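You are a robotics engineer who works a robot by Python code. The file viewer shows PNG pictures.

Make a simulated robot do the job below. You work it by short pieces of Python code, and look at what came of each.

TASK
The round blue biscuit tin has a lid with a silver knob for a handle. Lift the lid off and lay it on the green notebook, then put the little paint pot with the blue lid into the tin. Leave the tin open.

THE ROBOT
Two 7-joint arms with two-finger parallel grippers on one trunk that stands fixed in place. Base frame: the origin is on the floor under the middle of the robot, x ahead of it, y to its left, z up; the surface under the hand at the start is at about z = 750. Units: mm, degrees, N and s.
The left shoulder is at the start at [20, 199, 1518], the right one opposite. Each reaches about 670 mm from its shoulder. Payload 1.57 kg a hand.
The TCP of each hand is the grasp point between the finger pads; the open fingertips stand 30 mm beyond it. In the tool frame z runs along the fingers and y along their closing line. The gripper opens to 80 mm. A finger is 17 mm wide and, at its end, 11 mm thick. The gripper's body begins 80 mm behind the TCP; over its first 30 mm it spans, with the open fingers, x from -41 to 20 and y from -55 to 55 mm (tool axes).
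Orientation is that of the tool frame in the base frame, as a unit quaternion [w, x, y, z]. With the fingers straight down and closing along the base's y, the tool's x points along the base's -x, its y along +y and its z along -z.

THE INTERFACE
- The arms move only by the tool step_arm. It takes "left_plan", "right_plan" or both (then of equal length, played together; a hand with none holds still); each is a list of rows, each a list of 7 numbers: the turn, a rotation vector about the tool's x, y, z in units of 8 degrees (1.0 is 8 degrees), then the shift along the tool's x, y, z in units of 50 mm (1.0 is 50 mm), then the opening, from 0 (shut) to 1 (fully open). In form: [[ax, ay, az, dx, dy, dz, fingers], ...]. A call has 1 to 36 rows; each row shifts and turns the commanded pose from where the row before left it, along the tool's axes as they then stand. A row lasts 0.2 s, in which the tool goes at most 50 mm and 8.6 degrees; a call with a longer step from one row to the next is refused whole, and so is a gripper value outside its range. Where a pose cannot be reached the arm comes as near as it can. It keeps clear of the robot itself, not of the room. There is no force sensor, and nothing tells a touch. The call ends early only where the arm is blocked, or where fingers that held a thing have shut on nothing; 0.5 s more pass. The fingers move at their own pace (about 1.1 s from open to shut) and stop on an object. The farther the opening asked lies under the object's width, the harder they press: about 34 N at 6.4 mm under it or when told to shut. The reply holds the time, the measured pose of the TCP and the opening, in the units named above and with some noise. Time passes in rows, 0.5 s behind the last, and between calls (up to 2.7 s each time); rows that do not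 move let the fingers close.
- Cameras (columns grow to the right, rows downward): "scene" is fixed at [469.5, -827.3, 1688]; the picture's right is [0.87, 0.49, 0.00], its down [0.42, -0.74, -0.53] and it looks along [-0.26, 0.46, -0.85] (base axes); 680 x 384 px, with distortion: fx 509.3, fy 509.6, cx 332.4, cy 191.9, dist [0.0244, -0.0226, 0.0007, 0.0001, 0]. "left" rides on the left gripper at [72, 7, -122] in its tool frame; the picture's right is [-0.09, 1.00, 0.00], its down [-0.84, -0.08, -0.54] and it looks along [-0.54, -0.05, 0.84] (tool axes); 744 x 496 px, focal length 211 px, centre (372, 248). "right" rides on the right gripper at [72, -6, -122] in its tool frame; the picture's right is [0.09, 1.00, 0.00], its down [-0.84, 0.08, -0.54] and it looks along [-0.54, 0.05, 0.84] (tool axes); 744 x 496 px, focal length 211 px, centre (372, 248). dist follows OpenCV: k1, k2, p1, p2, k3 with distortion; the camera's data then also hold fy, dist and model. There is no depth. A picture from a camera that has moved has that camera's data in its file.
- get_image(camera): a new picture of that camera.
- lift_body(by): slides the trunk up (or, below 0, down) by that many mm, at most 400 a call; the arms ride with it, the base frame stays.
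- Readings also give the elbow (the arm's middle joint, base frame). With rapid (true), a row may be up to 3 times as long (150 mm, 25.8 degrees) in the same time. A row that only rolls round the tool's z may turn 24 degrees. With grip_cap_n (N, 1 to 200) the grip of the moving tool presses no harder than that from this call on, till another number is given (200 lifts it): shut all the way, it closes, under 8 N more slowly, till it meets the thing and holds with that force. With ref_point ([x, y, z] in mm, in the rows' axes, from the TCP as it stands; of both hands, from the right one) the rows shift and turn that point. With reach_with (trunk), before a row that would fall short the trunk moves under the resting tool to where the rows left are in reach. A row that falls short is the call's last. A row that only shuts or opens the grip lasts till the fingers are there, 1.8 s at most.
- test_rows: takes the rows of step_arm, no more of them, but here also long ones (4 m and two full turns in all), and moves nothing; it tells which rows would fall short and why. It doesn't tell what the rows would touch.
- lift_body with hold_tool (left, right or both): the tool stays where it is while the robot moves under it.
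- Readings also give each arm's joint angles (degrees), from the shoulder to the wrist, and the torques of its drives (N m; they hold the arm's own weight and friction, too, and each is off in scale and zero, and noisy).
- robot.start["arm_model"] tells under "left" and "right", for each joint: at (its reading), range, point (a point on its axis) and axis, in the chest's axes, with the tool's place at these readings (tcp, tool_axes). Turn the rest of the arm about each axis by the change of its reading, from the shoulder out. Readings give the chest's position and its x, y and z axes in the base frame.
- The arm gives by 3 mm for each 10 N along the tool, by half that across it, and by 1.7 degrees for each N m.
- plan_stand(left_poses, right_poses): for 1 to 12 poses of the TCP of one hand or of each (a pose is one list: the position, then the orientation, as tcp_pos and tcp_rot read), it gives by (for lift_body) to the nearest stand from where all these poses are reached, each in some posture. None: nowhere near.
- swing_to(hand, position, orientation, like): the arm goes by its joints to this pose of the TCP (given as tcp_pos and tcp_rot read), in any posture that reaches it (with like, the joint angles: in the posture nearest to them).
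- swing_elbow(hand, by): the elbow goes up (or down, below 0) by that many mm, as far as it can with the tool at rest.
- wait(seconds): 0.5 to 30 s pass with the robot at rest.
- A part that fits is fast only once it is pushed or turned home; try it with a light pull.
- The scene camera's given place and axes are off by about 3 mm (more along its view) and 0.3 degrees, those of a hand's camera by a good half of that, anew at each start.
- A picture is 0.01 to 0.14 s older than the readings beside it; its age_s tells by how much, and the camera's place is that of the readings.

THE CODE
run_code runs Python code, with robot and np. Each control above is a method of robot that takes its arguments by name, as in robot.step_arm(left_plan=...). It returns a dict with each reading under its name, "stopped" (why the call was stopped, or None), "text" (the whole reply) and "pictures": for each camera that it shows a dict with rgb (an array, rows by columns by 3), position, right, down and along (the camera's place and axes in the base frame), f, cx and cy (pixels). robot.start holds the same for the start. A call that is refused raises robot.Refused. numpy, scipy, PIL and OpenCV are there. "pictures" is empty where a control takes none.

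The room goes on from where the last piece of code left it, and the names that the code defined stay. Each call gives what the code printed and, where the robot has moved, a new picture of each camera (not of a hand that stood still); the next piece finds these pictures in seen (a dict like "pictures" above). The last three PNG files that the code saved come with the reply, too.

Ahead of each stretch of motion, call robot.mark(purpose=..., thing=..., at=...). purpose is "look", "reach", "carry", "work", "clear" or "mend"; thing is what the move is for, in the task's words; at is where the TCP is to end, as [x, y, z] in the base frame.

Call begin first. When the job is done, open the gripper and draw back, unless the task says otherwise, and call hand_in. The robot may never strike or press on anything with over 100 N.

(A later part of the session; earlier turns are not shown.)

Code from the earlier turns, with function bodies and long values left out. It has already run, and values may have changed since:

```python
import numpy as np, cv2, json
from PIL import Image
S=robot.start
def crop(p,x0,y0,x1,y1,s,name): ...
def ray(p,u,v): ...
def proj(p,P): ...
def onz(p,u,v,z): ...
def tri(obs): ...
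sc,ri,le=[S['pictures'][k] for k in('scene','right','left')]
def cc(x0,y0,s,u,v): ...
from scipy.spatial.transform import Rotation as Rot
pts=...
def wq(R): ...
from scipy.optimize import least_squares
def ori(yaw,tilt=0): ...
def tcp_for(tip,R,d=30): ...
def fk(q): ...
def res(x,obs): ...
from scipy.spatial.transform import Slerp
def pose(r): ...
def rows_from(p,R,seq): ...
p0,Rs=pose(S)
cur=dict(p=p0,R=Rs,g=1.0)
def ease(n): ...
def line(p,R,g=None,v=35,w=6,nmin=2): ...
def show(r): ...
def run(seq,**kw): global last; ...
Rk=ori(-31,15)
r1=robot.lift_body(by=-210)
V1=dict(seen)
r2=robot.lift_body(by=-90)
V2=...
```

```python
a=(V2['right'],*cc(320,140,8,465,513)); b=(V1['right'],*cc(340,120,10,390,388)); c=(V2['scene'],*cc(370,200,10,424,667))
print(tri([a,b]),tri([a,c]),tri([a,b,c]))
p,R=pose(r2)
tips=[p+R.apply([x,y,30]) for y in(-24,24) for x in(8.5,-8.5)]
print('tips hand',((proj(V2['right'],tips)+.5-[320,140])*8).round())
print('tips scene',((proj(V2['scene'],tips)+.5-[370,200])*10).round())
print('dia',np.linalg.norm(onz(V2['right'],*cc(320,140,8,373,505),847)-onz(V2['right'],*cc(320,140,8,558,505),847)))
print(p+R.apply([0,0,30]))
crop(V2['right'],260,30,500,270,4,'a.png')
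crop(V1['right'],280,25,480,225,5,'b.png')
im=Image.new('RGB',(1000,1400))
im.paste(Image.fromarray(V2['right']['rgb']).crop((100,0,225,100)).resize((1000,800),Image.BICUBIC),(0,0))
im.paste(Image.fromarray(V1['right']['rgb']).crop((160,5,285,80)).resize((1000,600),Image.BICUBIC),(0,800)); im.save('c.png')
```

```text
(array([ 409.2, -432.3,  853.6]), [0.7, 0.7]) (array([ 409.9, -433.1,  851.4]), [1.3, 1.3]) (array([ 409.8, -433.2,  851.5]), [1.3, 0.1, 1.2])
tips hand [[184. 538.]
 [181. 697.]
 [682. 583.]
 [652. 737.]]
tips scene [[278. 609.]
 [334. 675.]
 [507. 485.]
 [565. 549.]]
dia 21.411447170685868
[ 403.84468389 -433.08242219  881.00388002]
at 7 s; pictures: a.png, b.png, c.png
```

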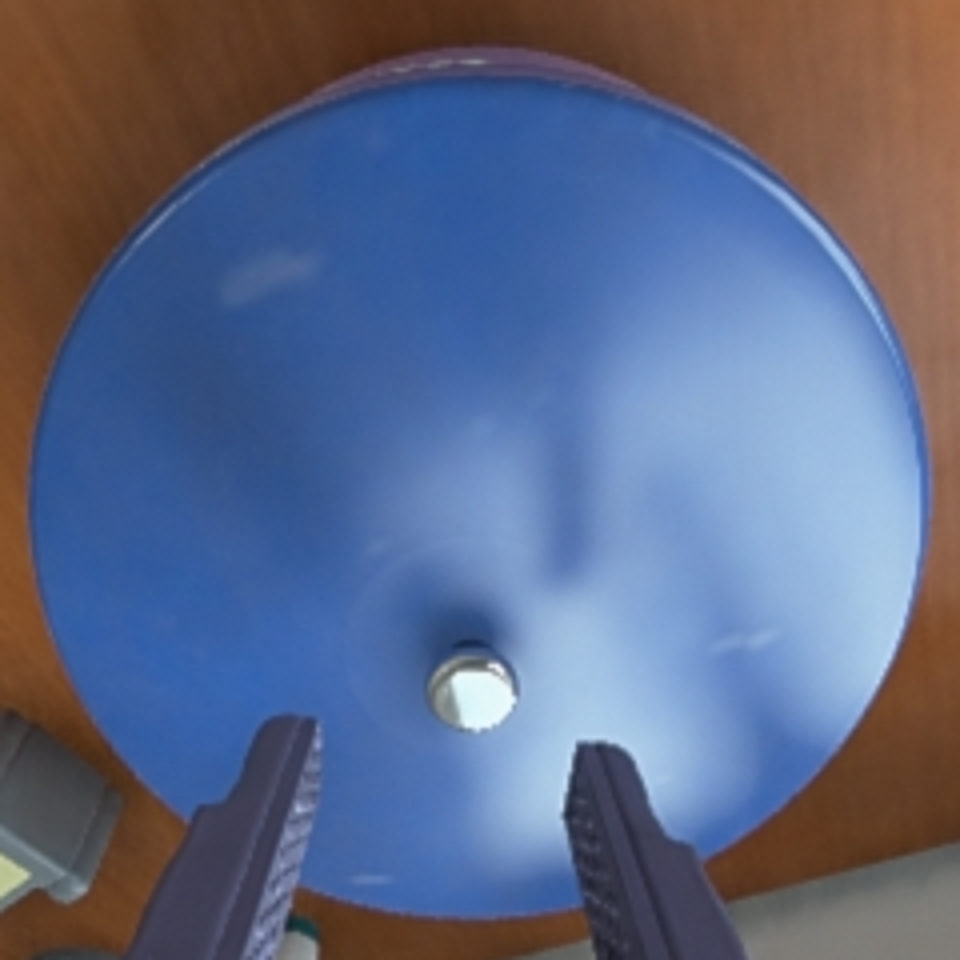

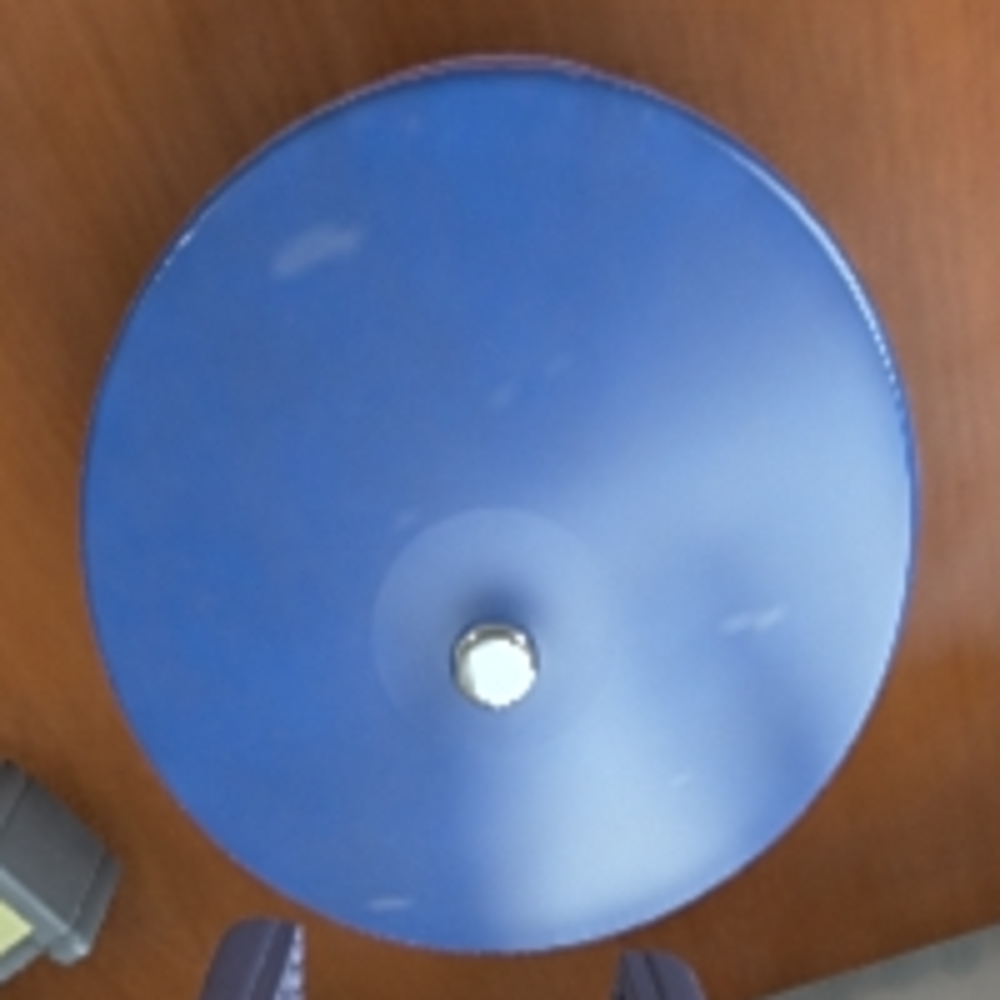

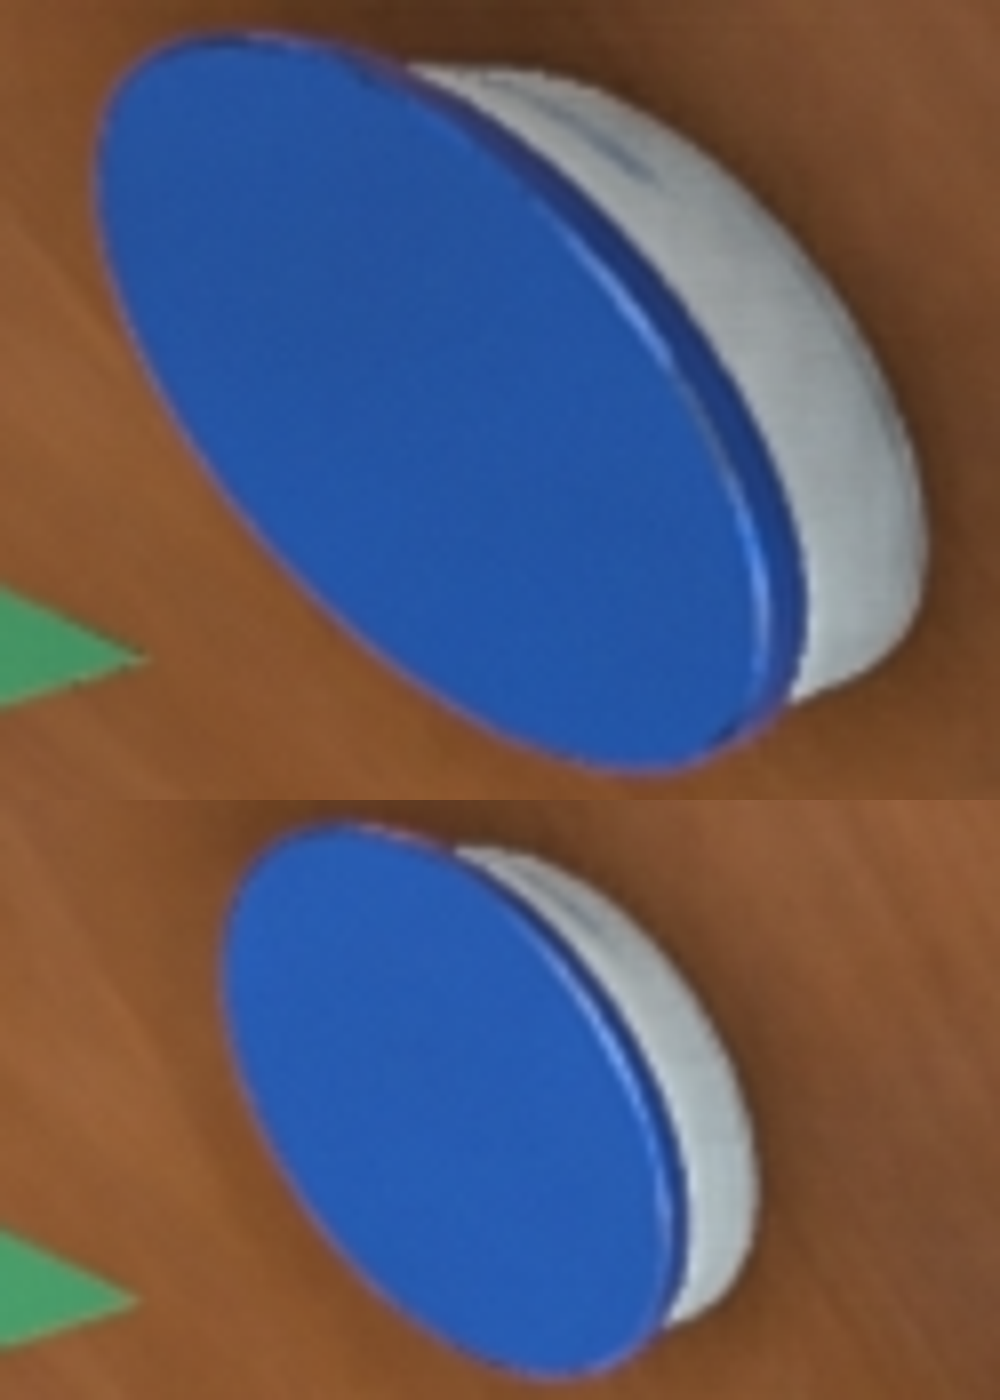

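```python
A2=lambda u,v:('r',V2['right'],*cc(260,30,4,u,v)); A1=lambda u,v:('r',V1['right'],*cc(280,25,5,u,v)); AS=lambda u,v:('s',sc,*cc(270,200,5,u,v))
PT={'knob':[('r',)+a,('r',)+b,('s',)+c],
's1':[A2(270,278),A1(317,250),AS(500,250)],'s2':[A2(745,642),A1(752,620),AS(827,252)],'s3':[A2(371,880),A1(390,904),AS(789,574)],'s4':[A2(378,546),A1(406,518),AS(615,322)],
'Tg':[('r',V2['right'],*cc(100,0,8,152,659)),('r',V1['right'],*cc(160,5,8,143,500)),('s',sc,*cc(270,200,5,13,682))]}
for i,(u,v,w) in enumerate(pts): PT['T%d'%i]=[('s',sc,*cc(380,30,4,*u)),('r',ri,*cc(420,120,5,*v)),('l',le,*cc(200,20,5,*w))]
PT['nb1']=[('s',sc,*cc(150,160,6,731,203)),('r',ri,*cc(160,0,6,886,212))]
PT['nb2']=[('s',sc,*cc(150,160,6,482,719)),('r',ri,*cc(160,0,6,198,292))]
KN=[(tips[0],('r',V2['right'],*cc(320,140,8,162,558)),1.2),(tips[2],('r',V2['right'],*cc(320,140,8,675,605)),1.2),(tips[2],('s',sc,*cc(370,200,10,500,505)),1.),(tips[3],('s',sc,*cc(370,200,10,555,562)),1.)]
def corr(p,e):
    q=dict(p); Mx=np.stack([p['right'],p['down'],p['along']],1)
    q['position']=np.array(p['position'])+Mx@e[:3]; Mx=Mx@Rot.from_rotvec(np.radians(e[3:])).as_matrix()
    q['right'],q['down'],q['along']=Mx.T; return q
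def BA():
    names=list(PT)
    x0=np.concatenate([np.zeros(18),[750]]+[tri([o[1:] for o in PT[n]])[0] for n in names])
    sig=np.array([3,3,5,.3,.3,.3]+[1.7,1.7,2,.2,.2,.2]*2)
    def f(x):
        E=dict(s=x[:6],r=x[6:12],l=x[12:18]); out=list(x[:18]/sig)+[(x[18]-750)/4]
        for i,n in enumerate(names):
            X=x[19+3*i:22+3*i]
            if n[0]=='T': out.append((X[2]-x[18])/.3)
            for k,p,u,v in PT[n]: out+=list((proj(corr(p,E[k]),X)[0]-[u,v])/.5)
        for X,(k,p,u,v),s in KN: out+=list((proj(corr(p,E[k]),X)[0]-[u,v])/s)
        return out
    r=least_squares(f,x0); x=r.x
    print(x[:19].round(2),np.sqrt(np.mean(r.fun**2)))
    X={n:x[19+3*i:22+3*i] for i,n in enumerate(names)}
    print({n:v.round(1) for n,v in X.items() if n[0]!='T'})
    return dict(s=x[:6],r=x[6:12],l=x[12:18]),X
E,X=BA()
C2,C1,CS=corr(V2['right'],E['r']),corr(V1['right'],E['r']),corr(sc,E['s'])
obs=[(C2,[cc(100,0,8,*q) for q in [(95,180),(220,45),(520,185),(665,360),(762,600),(640,772),(350,630),(170,420)]]),
(C1,[cc(160,5,8,u,v-800) for u,v in [(221,975),(330,826),(520,930),(610,1050),(668,1220),(560,1381),(330,1235)]]),
(CS,[cc(270,200,5,*q) for q in [(90,472),(235,470),(163,402),(163,541)]])]
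r=least_squares(res,[248,-554,784,27],args=(obs,));print('pot',r.x,np.round(r.fun,1)); pot=r.x
print('pot base',[np.linalg.norm(onz(C2,*cc(100,0,8,*q),751)[:2]-pot[:2]).round(1) for q in [(620,100),(800,255),(927,550)]])
for z in (830,833,836): print('stem',z,np.linalg.norm(onz(C2,*cc(320,140,8,465,400),z)[:2]-X['knob'][:2]), [np.linalg.norm(onz(C1,*cc(340,120,10,*q),z)[:2]-X['knob'][:2]).round(1) for q in [(390,63),(143,320),(630,300)]])
```

```text
[-4.0000e-02  1.1900e+00 -4.0700e+00  3.2000e-01  5.0000e-02 -6.0000e-02
 -3.0000e-02 -1.7700e+00  9.0000e-02 -2.0000e-02  3.7000e-01 -2.0000e-02
  8.2000e-01  1.1500e+00  2.1000e+00 -2.7000e-01  1.6000e-01  5.0000e-02
  7.4833e+02] 0.5195201420187974
{'knob': array([ 408.7, -430.4,  852.6]), 's1': array([ 326.1, -430.8,  836.5]), 's2': array([ 430.6, -372.2,  837.9]), 's3': array([ 467.9, -491.6,  836.5]), 's4': array([ 375. , -437. ,  838.2]), 'nb1': array([  64.9, -379.6,  758. ]), 'nb2': array([ 102.4, -586.3,  757. ])}
pot [ 249.64890742 -550.87741006  786.30153563   26.5277582 ] [-0.5 -0.4  0.4  0.1  0.2  0.1 -0.6 -0.1 -0.1 -0.1 -1.  -0.9  0.   0.7
 -0.4  1.2 -0.2  1.4  0. ]
pot base [np.float64(25.4), np.float64(25.3), np.float64(25.6)]
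stem 830 0.3063250023615912 [np.float64(27.5), np.float64(31.7), np.float64(29.2)]
stem 833 2.0097762063710856 [np.float64(28.4), np.float64(31.3), np.float64(28.9)]
stem 836 3.896464938089261 [np.float64(29.4), np.float64(31.0), np.float64(28.7)]
at 7 s; pictures: none, as the robot has not moved
```

```python
cur['p']=pose(r2)[0]
tg=tcp_for([410.3,-432,842],Rk)
robot.mark(purpose='reach',thing='silver knob of the tin lid',at=tg.tolist())
r=run(line(tg,Rk,v=14))
p,R=pose(r);print(p+R.apply([0,0,30]))
crop(r['pictures']['right'],320,170,440,270,8,'a.png')
crop(r['pictures']['scene'],370,210,460,310,10,'b.png')
```

```text
{'stopped': None, 't': 8.3, 'right_tcp_pos': [405.6, -427.3, 870.3], 'right_tcp_rot': [0.124, 0.265, 0.956, -0.034], 'right_width': 47.9, 'right_joint angles': [32.5, 39.3, -10.0, 63.1, 33.1, -81.6, 21.5], 'right_joint torques': [9.98, 4.56, 2.66, 2.98, -0.08, 0.17, 0.08], 'right_elbow': [142.7, -347.4, 1071.5], 'chest position': [1.0, -0.6, 1216.7], 'left_tcp_pos': [397.7, 294.2, 936.6]}
err [ 2.   0.7 -0.7] [0.15 0.18 0.02]
[ 412.16748873 -431.21912405  841.29123308]
Traceback (most recent call last):
  File "code11", line 7, in <module>
    crop(r['pictures']['right'],320,170,440,270,8,'a.png')
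         ~~~~~~~~~~~~~^^^^^^^^^
KeyError: 'right'
at 8 s; pictures: scene, right
```

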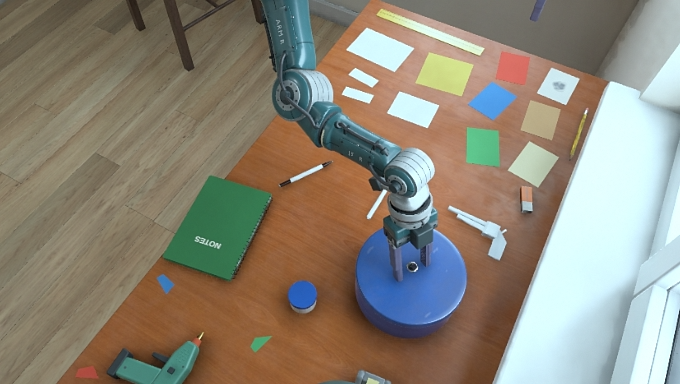

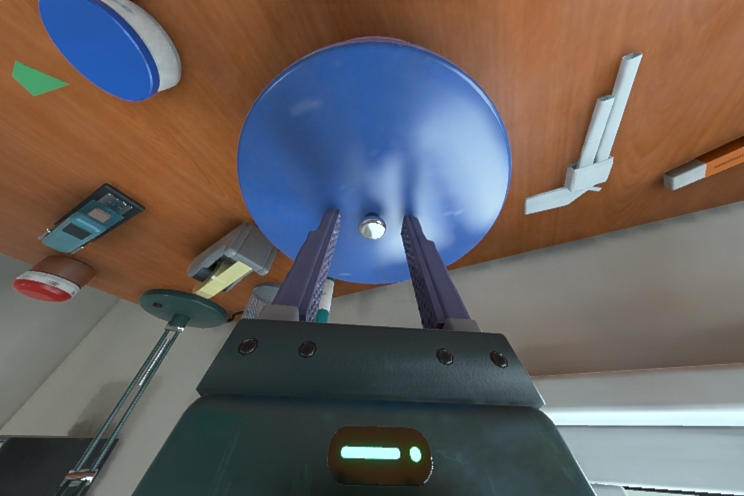

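```python
V3=dict(seen)
crop(V3['right'],320,170,440,270,8,'a.png')
crop(V3['scene'],370,210,460,310,10,'b.png')
print(R.inv().apply(X['knob']-p), (proj(corr(V3['right'],E['r']),X['knob'])+.5-[320,170])*8)
nb=[onz(CS,*cc(150,160,6,*q),758) for q in [(358,90),(731,203),(482,719),(76,578)]]
print(np.round(nb),np.mean(nb,0))
print([onz(CS,*cc(150,160,6,*q),749).round() for q in [(450,113),(540,0),(0,657),(778,155)]])
print([onz(CS,*q,770).round() for q in [(203,333),(190,343),(127,350)]])
```

```text
[ 0.37097095 -1.06227482 18.21962913] [[413.21635897 481.70655934]]
[[ -82. -406.  758.]
 [  65. -380.  758.]
 [ 104. -586.  758.]
 [ -44. -612.  758.]] [  10.64353235 -496.09807893  758.        ]
[array([ -52., -394.,  749.]), array([ -53., -335.,  749.]), array([ -52., -645.,  749.]), array([  64., -349.,  749.])]
[array([ 127., -698.,  770.]), array([ 118., -724.,  770.]), array([  28., -789.,  770.])]
at 8 s; pictures: a.png, b.png
```

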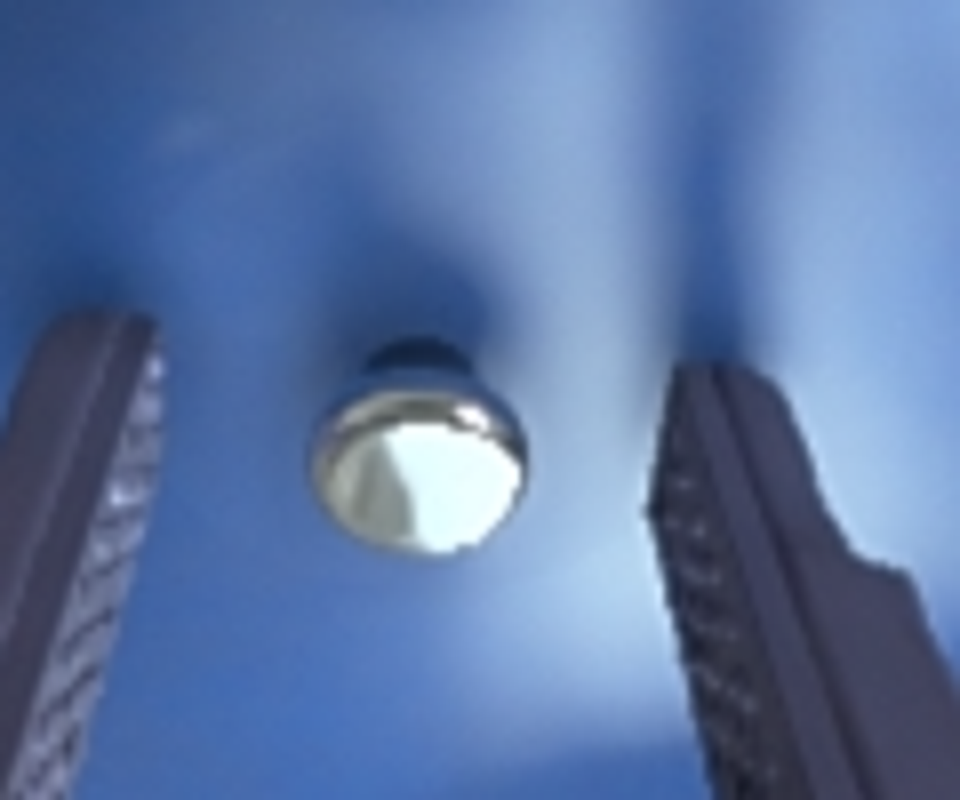

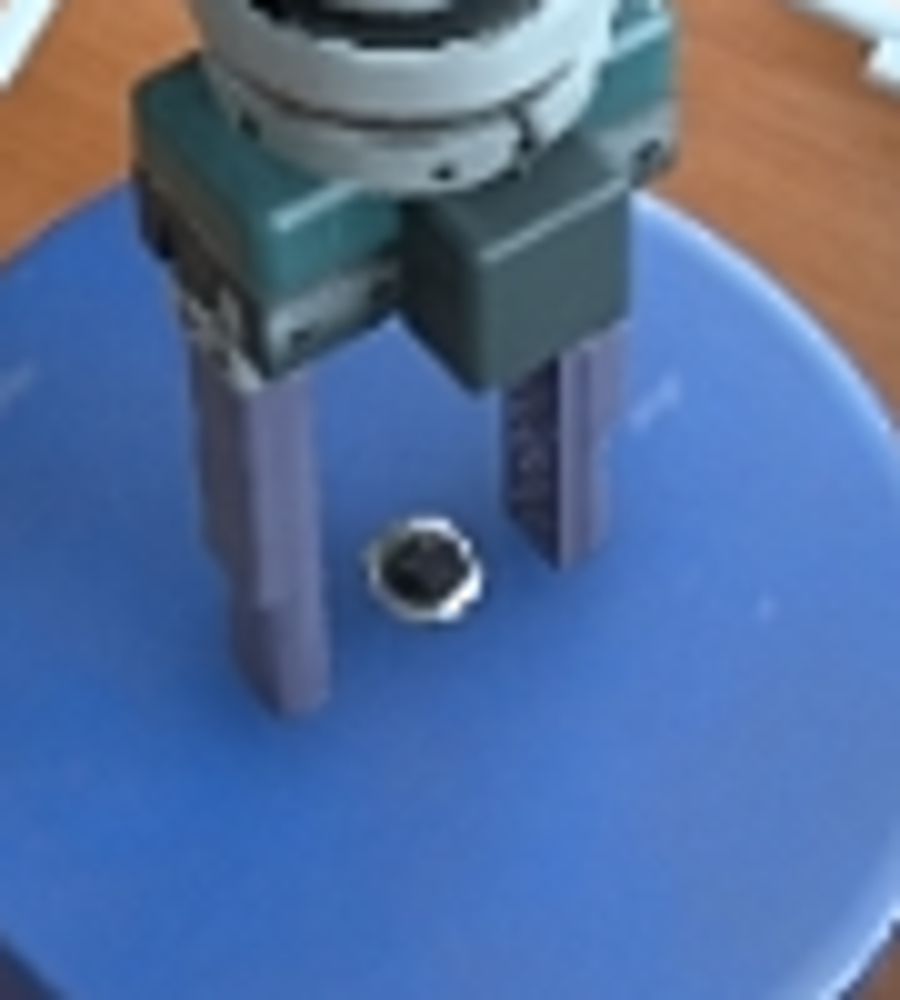

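```python
r=run([(cur['p'],cur['R'],0.0)],grip_cap_n=30)
pg,Rg=pose(r)
if 15<r['right_width']<24:
    tg=cur['p']+[0,0,45]
    robot.mark(purpose='carry',thing='lid of the biscuit tin',at=tg.tolist())
    r=run(line(tg,Rk,v=11))
```

```text
{'stopped': None, 't': 9.7, 'right_tcp_pos': [405.3, -427.4, 871.6], 'right_tcp_rot': [0.124, 0.265, 0.956, -0.034], 'right_width': 20.0, 'right_joint angles': [32.6, 39.3, -9.9, 63.1, 33.1, -81.6, 21.4], 'right_joint torques': [8.81, 6.23, 3.19, 2.39, -0.13, 0.0, 0.03], 'right_elbow': [142.7, -347.4, 1071.5], 'chest position': [1.3, -0.5, 1216.6], 'left_tcp_pos': [398.0, 294.3, 936.7]}
err [1.7 0.6 0.6] [0.15 0.18 0.02]
{'stopped': None, 't': 11.3, 'right_tcp_pos': [405.1, -427.9, 916.0], 'right_tcp_rot': [0.124, 0.265, 0.956, -0.034], 'right_width': 19.8, 'right_joint angles': [34.7, 42.3, -8.5, 70.2, 34.9, -90.6, 22.8], 'right_joint torques': [11.12, 5.1, 3.06, 2.55, -0.04, 0.28, -0.01], 'right_elbow': [144.5, -357.1, 1084.8], 'chest position': [0.9, -0.5, 1216.6], 'left_tcp_pos': [396.9, 295.9, 935.5]}
err [1.5 0.1 0. ] [0.15 0.18 0.02]
at 11 s; pictures: scene, right
```

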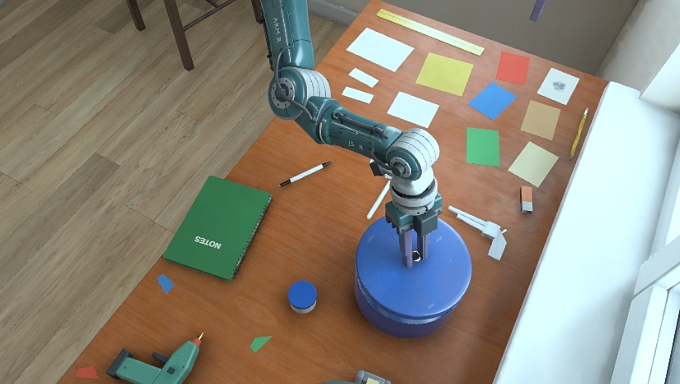

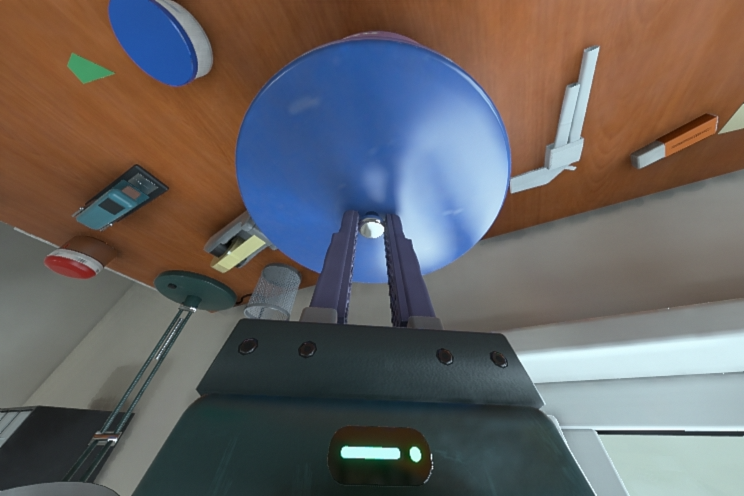

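```python
V4=dict(seen)
def avg(cam,n=5):
    ps=[robot.get_image(camera=cam)['pictures'][cam] for _ in range(n)]
    q=dict(ps[-1]); q['rgb']=np.mean([x['rgb'] for x in ps],0).astype(np.uint8)
    q['position']=np.mean([x['position'] for x in ps],0); return q
s4=avg('scene')
def circ(c,r,z,n=180):
    t=np.linspace(0,2*np.pi,n); return np.stack([c[0]+r*np.cos(t),c[1]+r*np.sin(t),np.full(n,z)],1)
def over(p,x0,y0,x1,y1,s,curves,name,gain=1):
    im=np.clip(np.array(Image.fromarray(p['rgb']).crop((x0,y0,x1,y1)).resize(((x1-x0)*s,(y1-y0)*s),Image.BICUBIC)).astype(float)*gain,0,255).astype(np.uint8).copy()
    cols=[(255,0,0),(0,255,0),(255,255,0),(255,255,255),(255,0,255)]
    for i,cv in enumerate(curves):
        for u,v in (proj(p,cv)+.5-[x0,y0])*s: cv2.circle(im,(int(u),int(v)),1,cols[i%5],-1)
    Image.fromarray(im).save(name)
k=X['knob']
over(corr(s4,E['s']),345,205,485,345,8,[],'a.png',1.6)
over(corr(s4,E['s']),345,205,485,345,8,[circ(k,99,z,60) for z in (879,864,833,750)],'b.png',1.6)
```

```text
at 11 s; pictures: a.png, b.png
```

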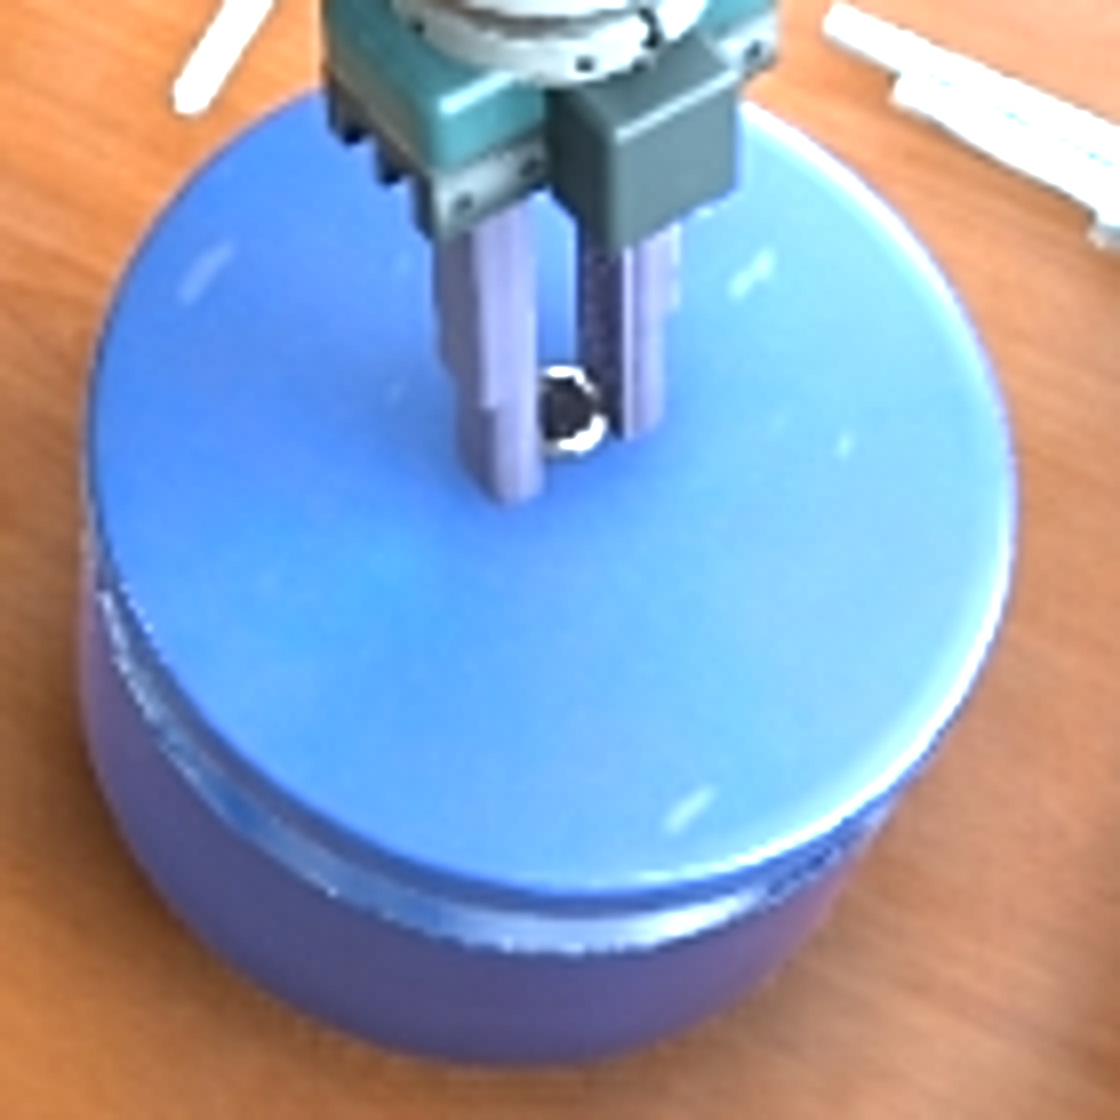

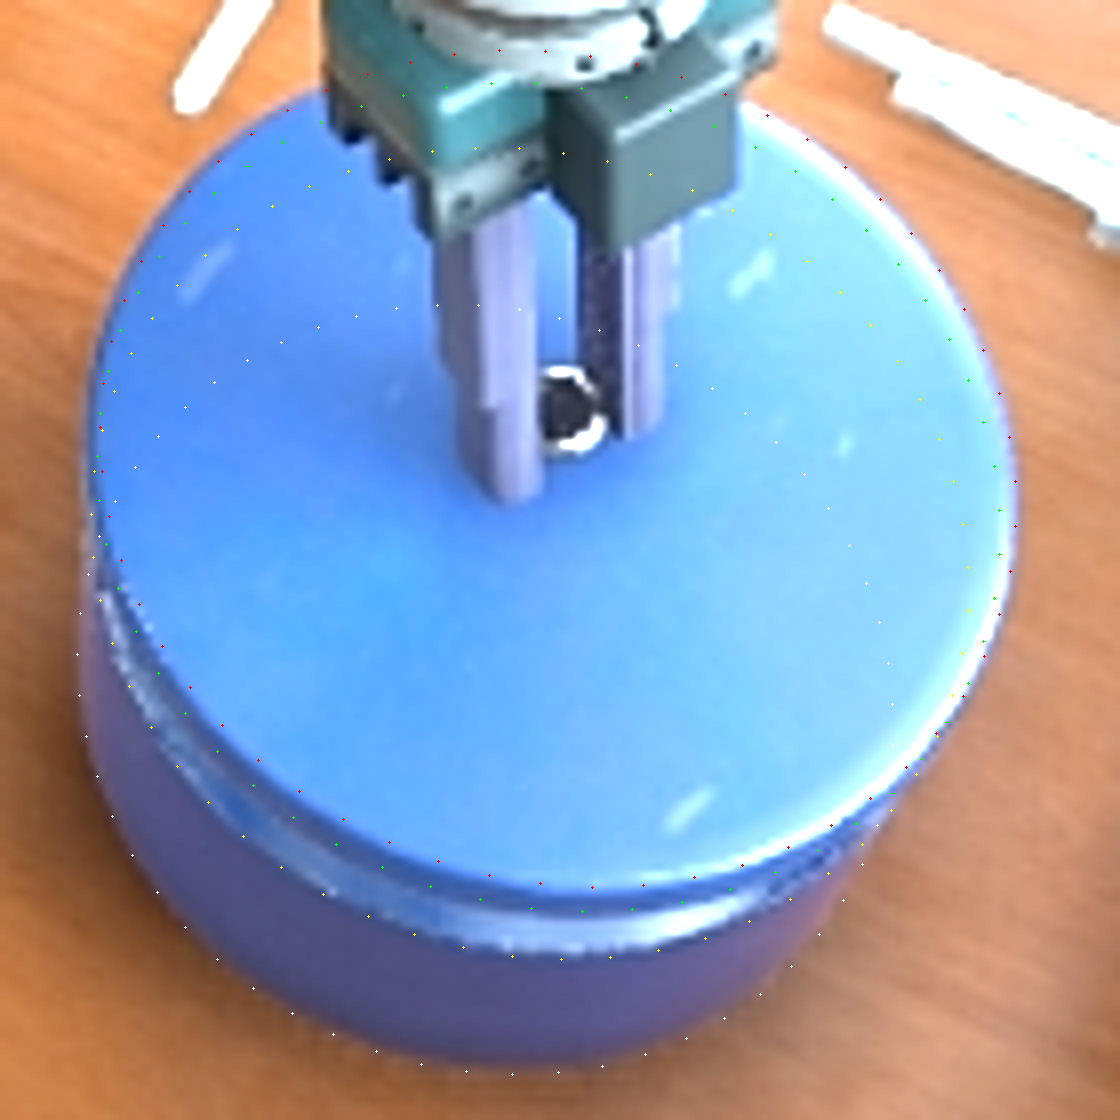

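```python
Rn=ori(-65,15)
off=Rg.inv().apply(np.array([k[0],k[1],820.])-pg); off[1]=0   # lid bottom centre in tool frame
print(off)
place=np.array([12,-496,758.])-Rn.apply(off); print(place)
def curve(ctrl,R,g=None,v=32):
    from math import comb
    P=np.array([cur['p']]+[np.array(c,float) for c in ctrl]); m=len(P)-1
    t=np.linspace(0,1,400); B=sum(comb(m,i)*(t**i*(1-t)**(m-i))[:,None]*P[i] for i in range(m+1))
    L=np.r_[0,np.cumsum(np.linalg.norm(np.diff(B,axis=0),axis=1))]
    n=int(np.ceil(1.4*L[-1]/v)); u=np.arange(1,n+1)/n; ss=0.2*u+0.8*(3*u**2-2*u**3)
    sl=Slerp([0,1],Rot.concatenate([cur['R'],R])); g=cur['g'] if g is None else g
    return [(np.array([np.interp(s*L[-1],L,B[:,j]) for j in range(3)]),sl(min(s,1)),g) for s in ss]
cur['p']=pose(r)[0]
seq=curve([[200,-462,925],[place[0]+10,place[1],930],place+[0,0,16]],Rn,v=34)
print(len(seq),np.round([s[0] for s in seq]))
t=robot.test_rows(right_plan=rows_from(cur['p'],cur['R'],seq))['text'];print(t)
if t.startswith('every'):
    robot.mark(purpose='carry',thing='lid of the biscuit tin, onto the green notebook',at=place.tolist())
    r=run(seq)
```

```text
[ 8.81095444  0.         51.03961469]
[  10.01399174 -491.74099154  809.58092481]
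19 [[ 398. -429.  916.]
 [ 385. -431.  917.]
 [ 368. -434.  918.]
 [ 347. -438.  918.]
 [ 323. -442.  919.]
 [ 295. -446.  920.]
 [ 266. -451.  920.]
 [ 235. -456.  920.]
 [ 204. -461.  919.]
 [ 172. -467.  917.]
 [ 140. -472.  914.]
 [ 110. -477.  909.]
 [  81. -481.  901.]
 [  56. -485.  890.]
 [  36. -488.  877.]
 [  22. -490.  861.]
 [  14. -491.  845.]
 [  11. -492.  833.]
 [  10. -492.  826.]]
every row is in reach
{'stopped': None, 't': 15.6, 'right_tcp_pos': [9.1, -491.5, 826.0], 'right_tcp_rot': [0.111, 0.533, 0.836, -0.069], 'right_width': 19.8, 'right_joint angles': [-46.6, 9.3, 62.1, 109.0, 40.3, -75.0, 15.1], 'right_joint torques': [-3.57, 4.2, 3.92, 2.44, 0.0, 0.33, 0.01], 'right_elbow': [-138.0, -259.9, 1050.3], 'chest position': [1.0, -0.5, 1216.6], 'left_tcp_pos': [397.0, 295.9, 935.5]}
err [-0.9  0.2  0.4] [ 0.05 -0.16 -0.02]
at 16 s; pictures: scene, right
```

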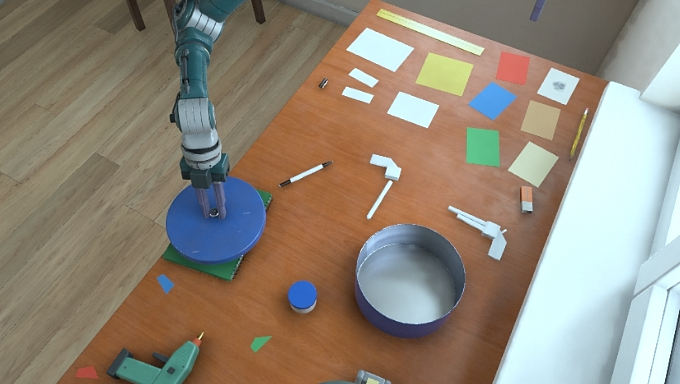

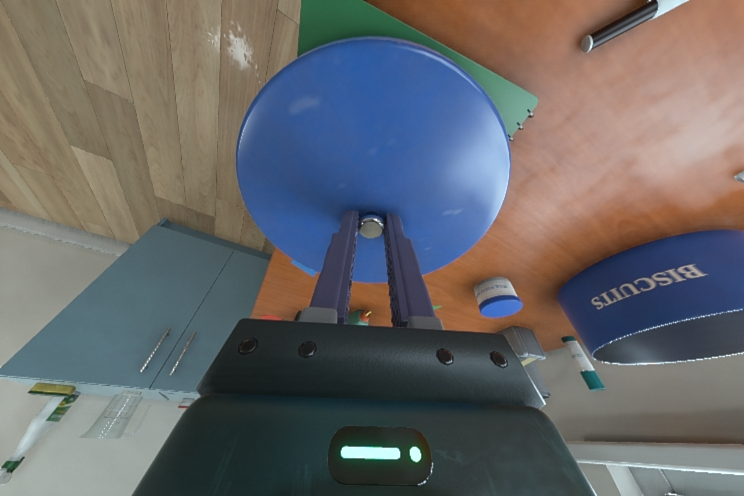

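```python
V5=dict(seen); s5=corr(avg('scene'),E['s']); C5=corr(V5['right'],E['r'])
p,R=pose(r); cb=p+R.apply(off); print(cb)
over(s5,150,160,290,300,8,[circ(cb,100,cb[2],60),circ(cb,100,758,60),np.array(nb)],'a.png',1.5)
over(C5,480,60,580,160,8,[np.array(nb)],'b.png')
over(C5,455,260,545,335,10,[circ(pot,26.5,786.3,30),circ(pot,25.4,749,30)],'c.png')
print(tri([(C5,538.5,98.5),(CS,*cc(150,160,6,731,203)),(corr(ri,E['r']),*cc(160,0,6,886,212))]))
```

```text
[  11.22999888 -495.7102247   774.42081526]
(array([  65.8, -380.4,  760.3]), [1.2, 0.4, 1.4])
at 16 s; pictures: a.png, b.png, c.png
```

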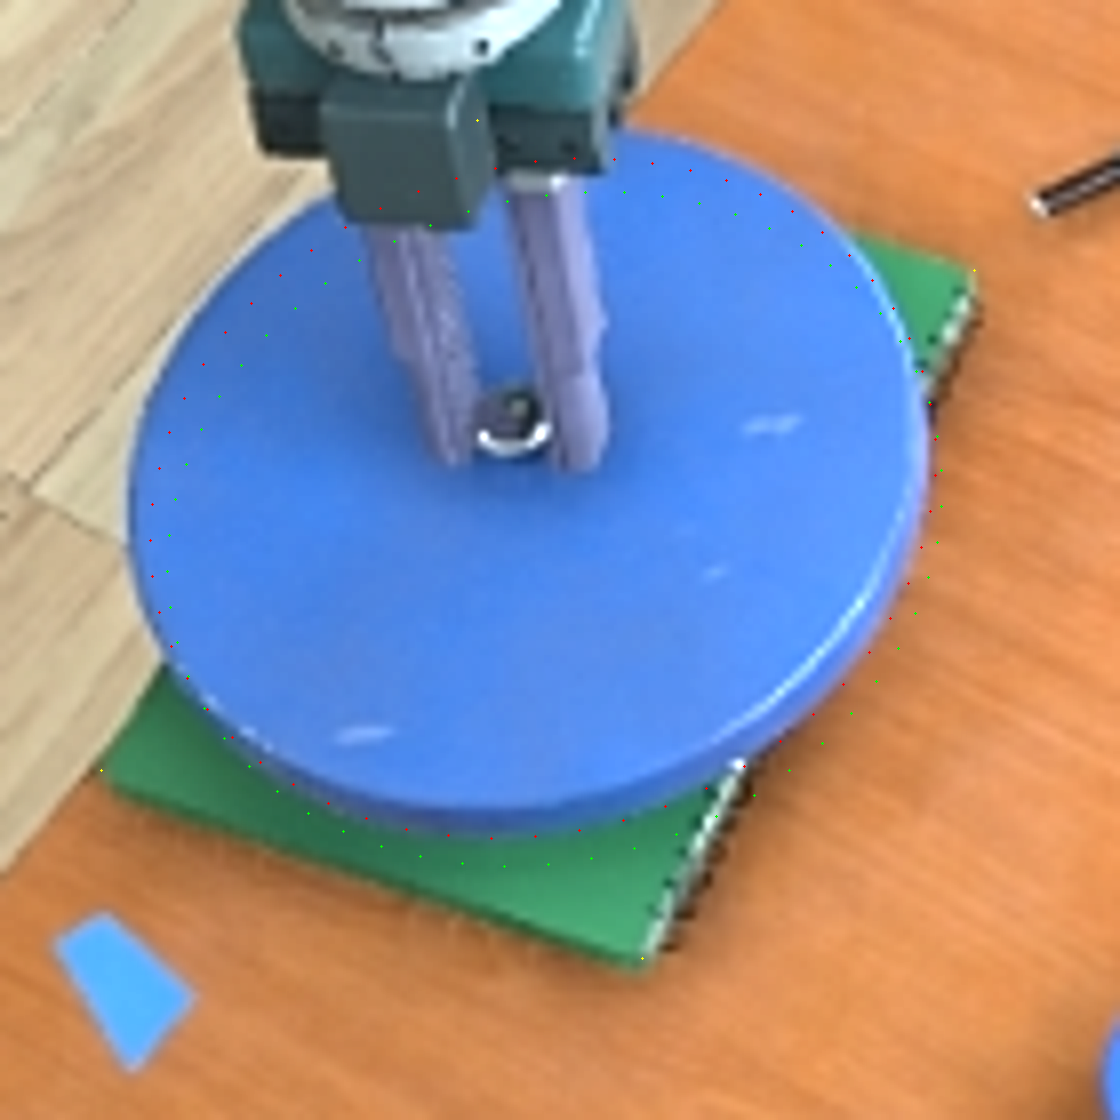

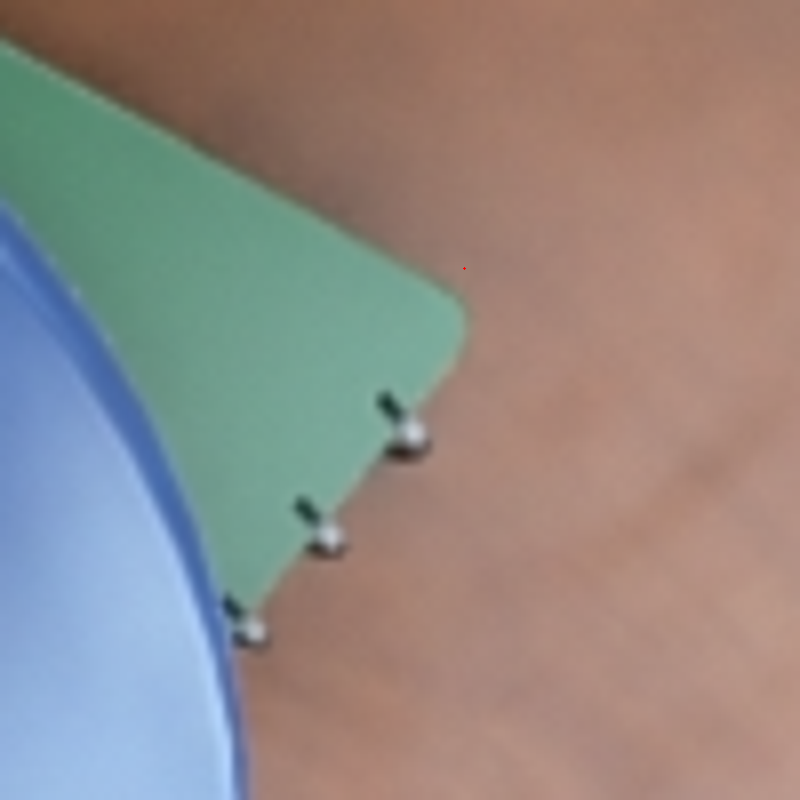

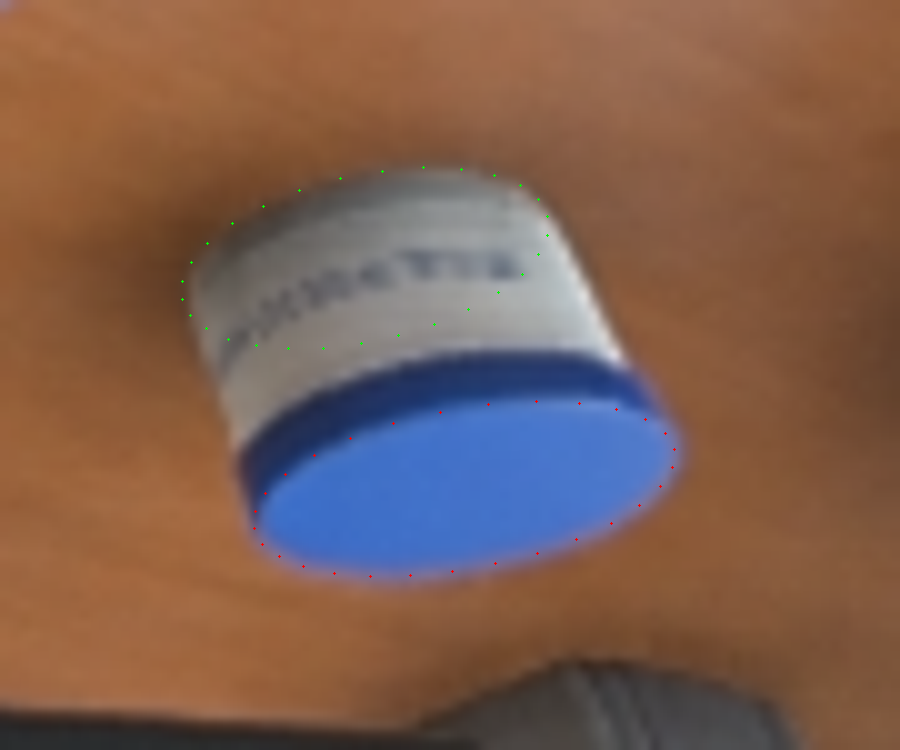

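```python
r=run(line(cur['p']+[0.5,-0.5,-16],Rn,v=5))
p,R=pose(r)
```

```text
{'stopped': None, 't': 16.8, 'right_tcp_pos': [10.0, -491.5, 813.1], 'right_tcp_rot': [0.111, 0.534, 0.836, -0.07], 'right_width': 19.8, 'right_joint angles': [-45.3, 9.3, 60.6, 106.2, 38.9, -72.7, 14.2], 'right_joint torques': [-2.52, 2.1, 1.91, 1.48, -0.02, 0.41, 0.05], 'right_elbow': [-134.2, -256.7, 1044.5], 'chest position': [0.7, -0.8, 1216.9], 'left_tcp_pos': [396.6, 295.5, 935.4]}
err [-0.5  0.7  3.5] [-0.03 -0.11 -0.13]
at 17 s; pictures: scene, right
```

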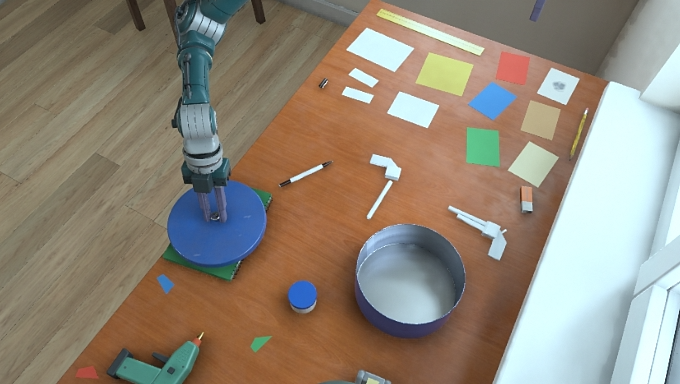

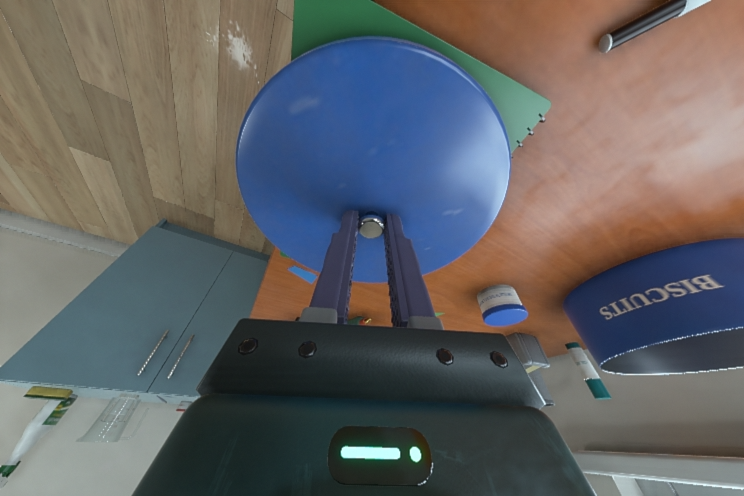

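```python
robot.mark(purpose='clear',thing='lid of the biscuit tin',at=(cur['p']+[0,0,45]).tolist())
pp=cur['p']+[0,0,3]
seq=[(pp,Rn,0.6),(pp,Rn,0.6),(pp,Rn,0.6),(pp,Rn,0.6),(pp+[0,0,6],Rn,1.0),(pp+[0,0,20],Rn,1.0),(pp+[0,0,40],Rn,1.0)]
r=run(seq)
Rp=ori(-47,15)
gp=np.array([pot[0],pot[1],778.])-Rp.apply([0,0,9.5]); print(gp)
cur['p']=pose(r)[0]
seq=curve([[60,-500,885],[gp[0]-25,gp[1]+15,890],gp+[0,0,50]],Rp,g=1.0,v=36)
t=robot.test_rows(right_plan=rows_from(cur['p'],cur['R'],seq))['text'];print(t)
if t.startswith('every') and r['right_width']>60:
    robot.mark(purpose='reach',thing='little paint pot with the blue lid',at=gp.tolist())
    r=run(seq)
```

```text
{'stopped': None, 't': 18.7, 'right_tcp_pos': [9.3, -492.1, 852.4], 'right_tcp_rot': [0.111, 0.534, 0.836, -0.07], 'right_width': 79.7, 'right_joint angles': [-49.0, 10.0, 65.2, 114.1, 43.0, -79.6, 17.0], 'right_joint torques': [-4.84, 3.7, 4.1, 2.28, 0.06, 0.16, 0.03], 'right_elbow': [-146.0, -262.4, 1058.6], 'chest position': [1.0, -0.6, 1216.6], 'left_tcp_pos': [397.0, 295.9, 935.5]}
err [-1.2  0.1 -0.2] [-0.03 -0.11 -0.13]
[ 247.97202286 -549.07917152  787.17629535]
every row is in reach
{'stopped': None, 't': 21.4, 'right_tcp_pos': [249.2, -549.4, 836.8], 'right_tcp_rot': [0.119, 0.397, 0.908, -0.056], 'right_width': 79.7, 'right_joint angles': [-4.2, 46.3, 25.1, 70.9, 38.4, -75.6, 16.9], 'right_joint torques': [4.88, 7.66, 3.19, 2.24, -0.07, 0.29, 0.01], 'right_elbow': [33.3, -380.0, 1057.3], 'chest position': [1.0, -0.6, 1216.7], 'left_tcp_pos': [397.0, 295.8, 935.5]}
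err [ 1.2 -0.3 -0.4] [-0.36  0.23 -0.29]
at 21 s; pictures: scene, right
```

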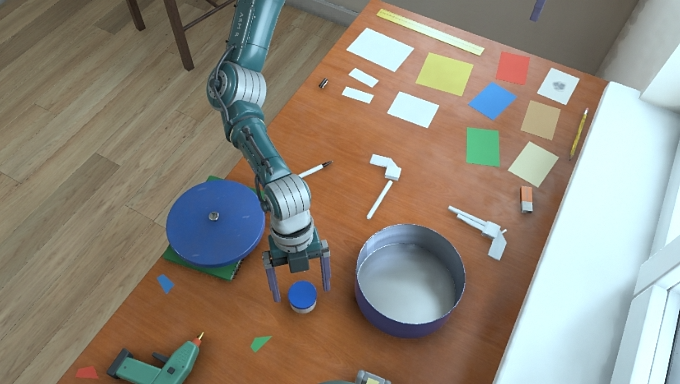

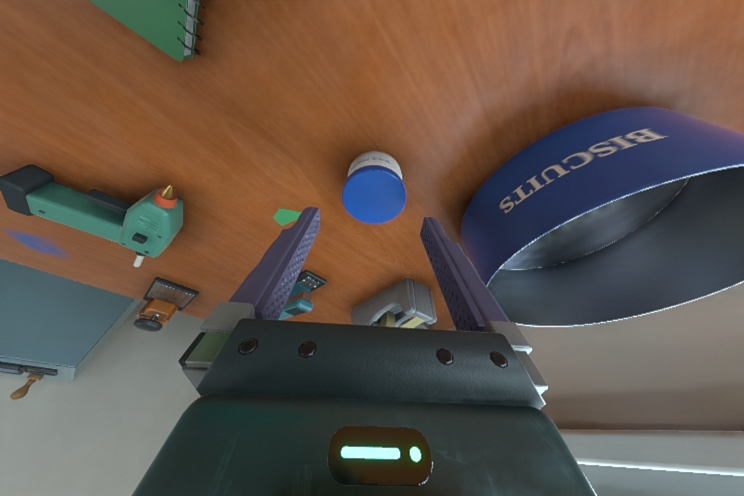

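```python
V6=dict(seen); C6=corr(avg('right'),E['r']); s6=corr(avg('scene'),E['s'])
over(C6,325,140,425,240,8,[circ(pot,26.5,786.3,30),circ(pot,25.4,750,30)],'a.png')
over(C6,450,90,744,340,4,[circ(k,97,835,60),circ(k,96,751,60)],'b.png',1.5)
over(s6,345,215,475,345,8,[circ(k,97,835,60),circ(k,96,751,60)],'c.png')
```

```text
at 21 s; pictures: a.png, b.png, c.png
```

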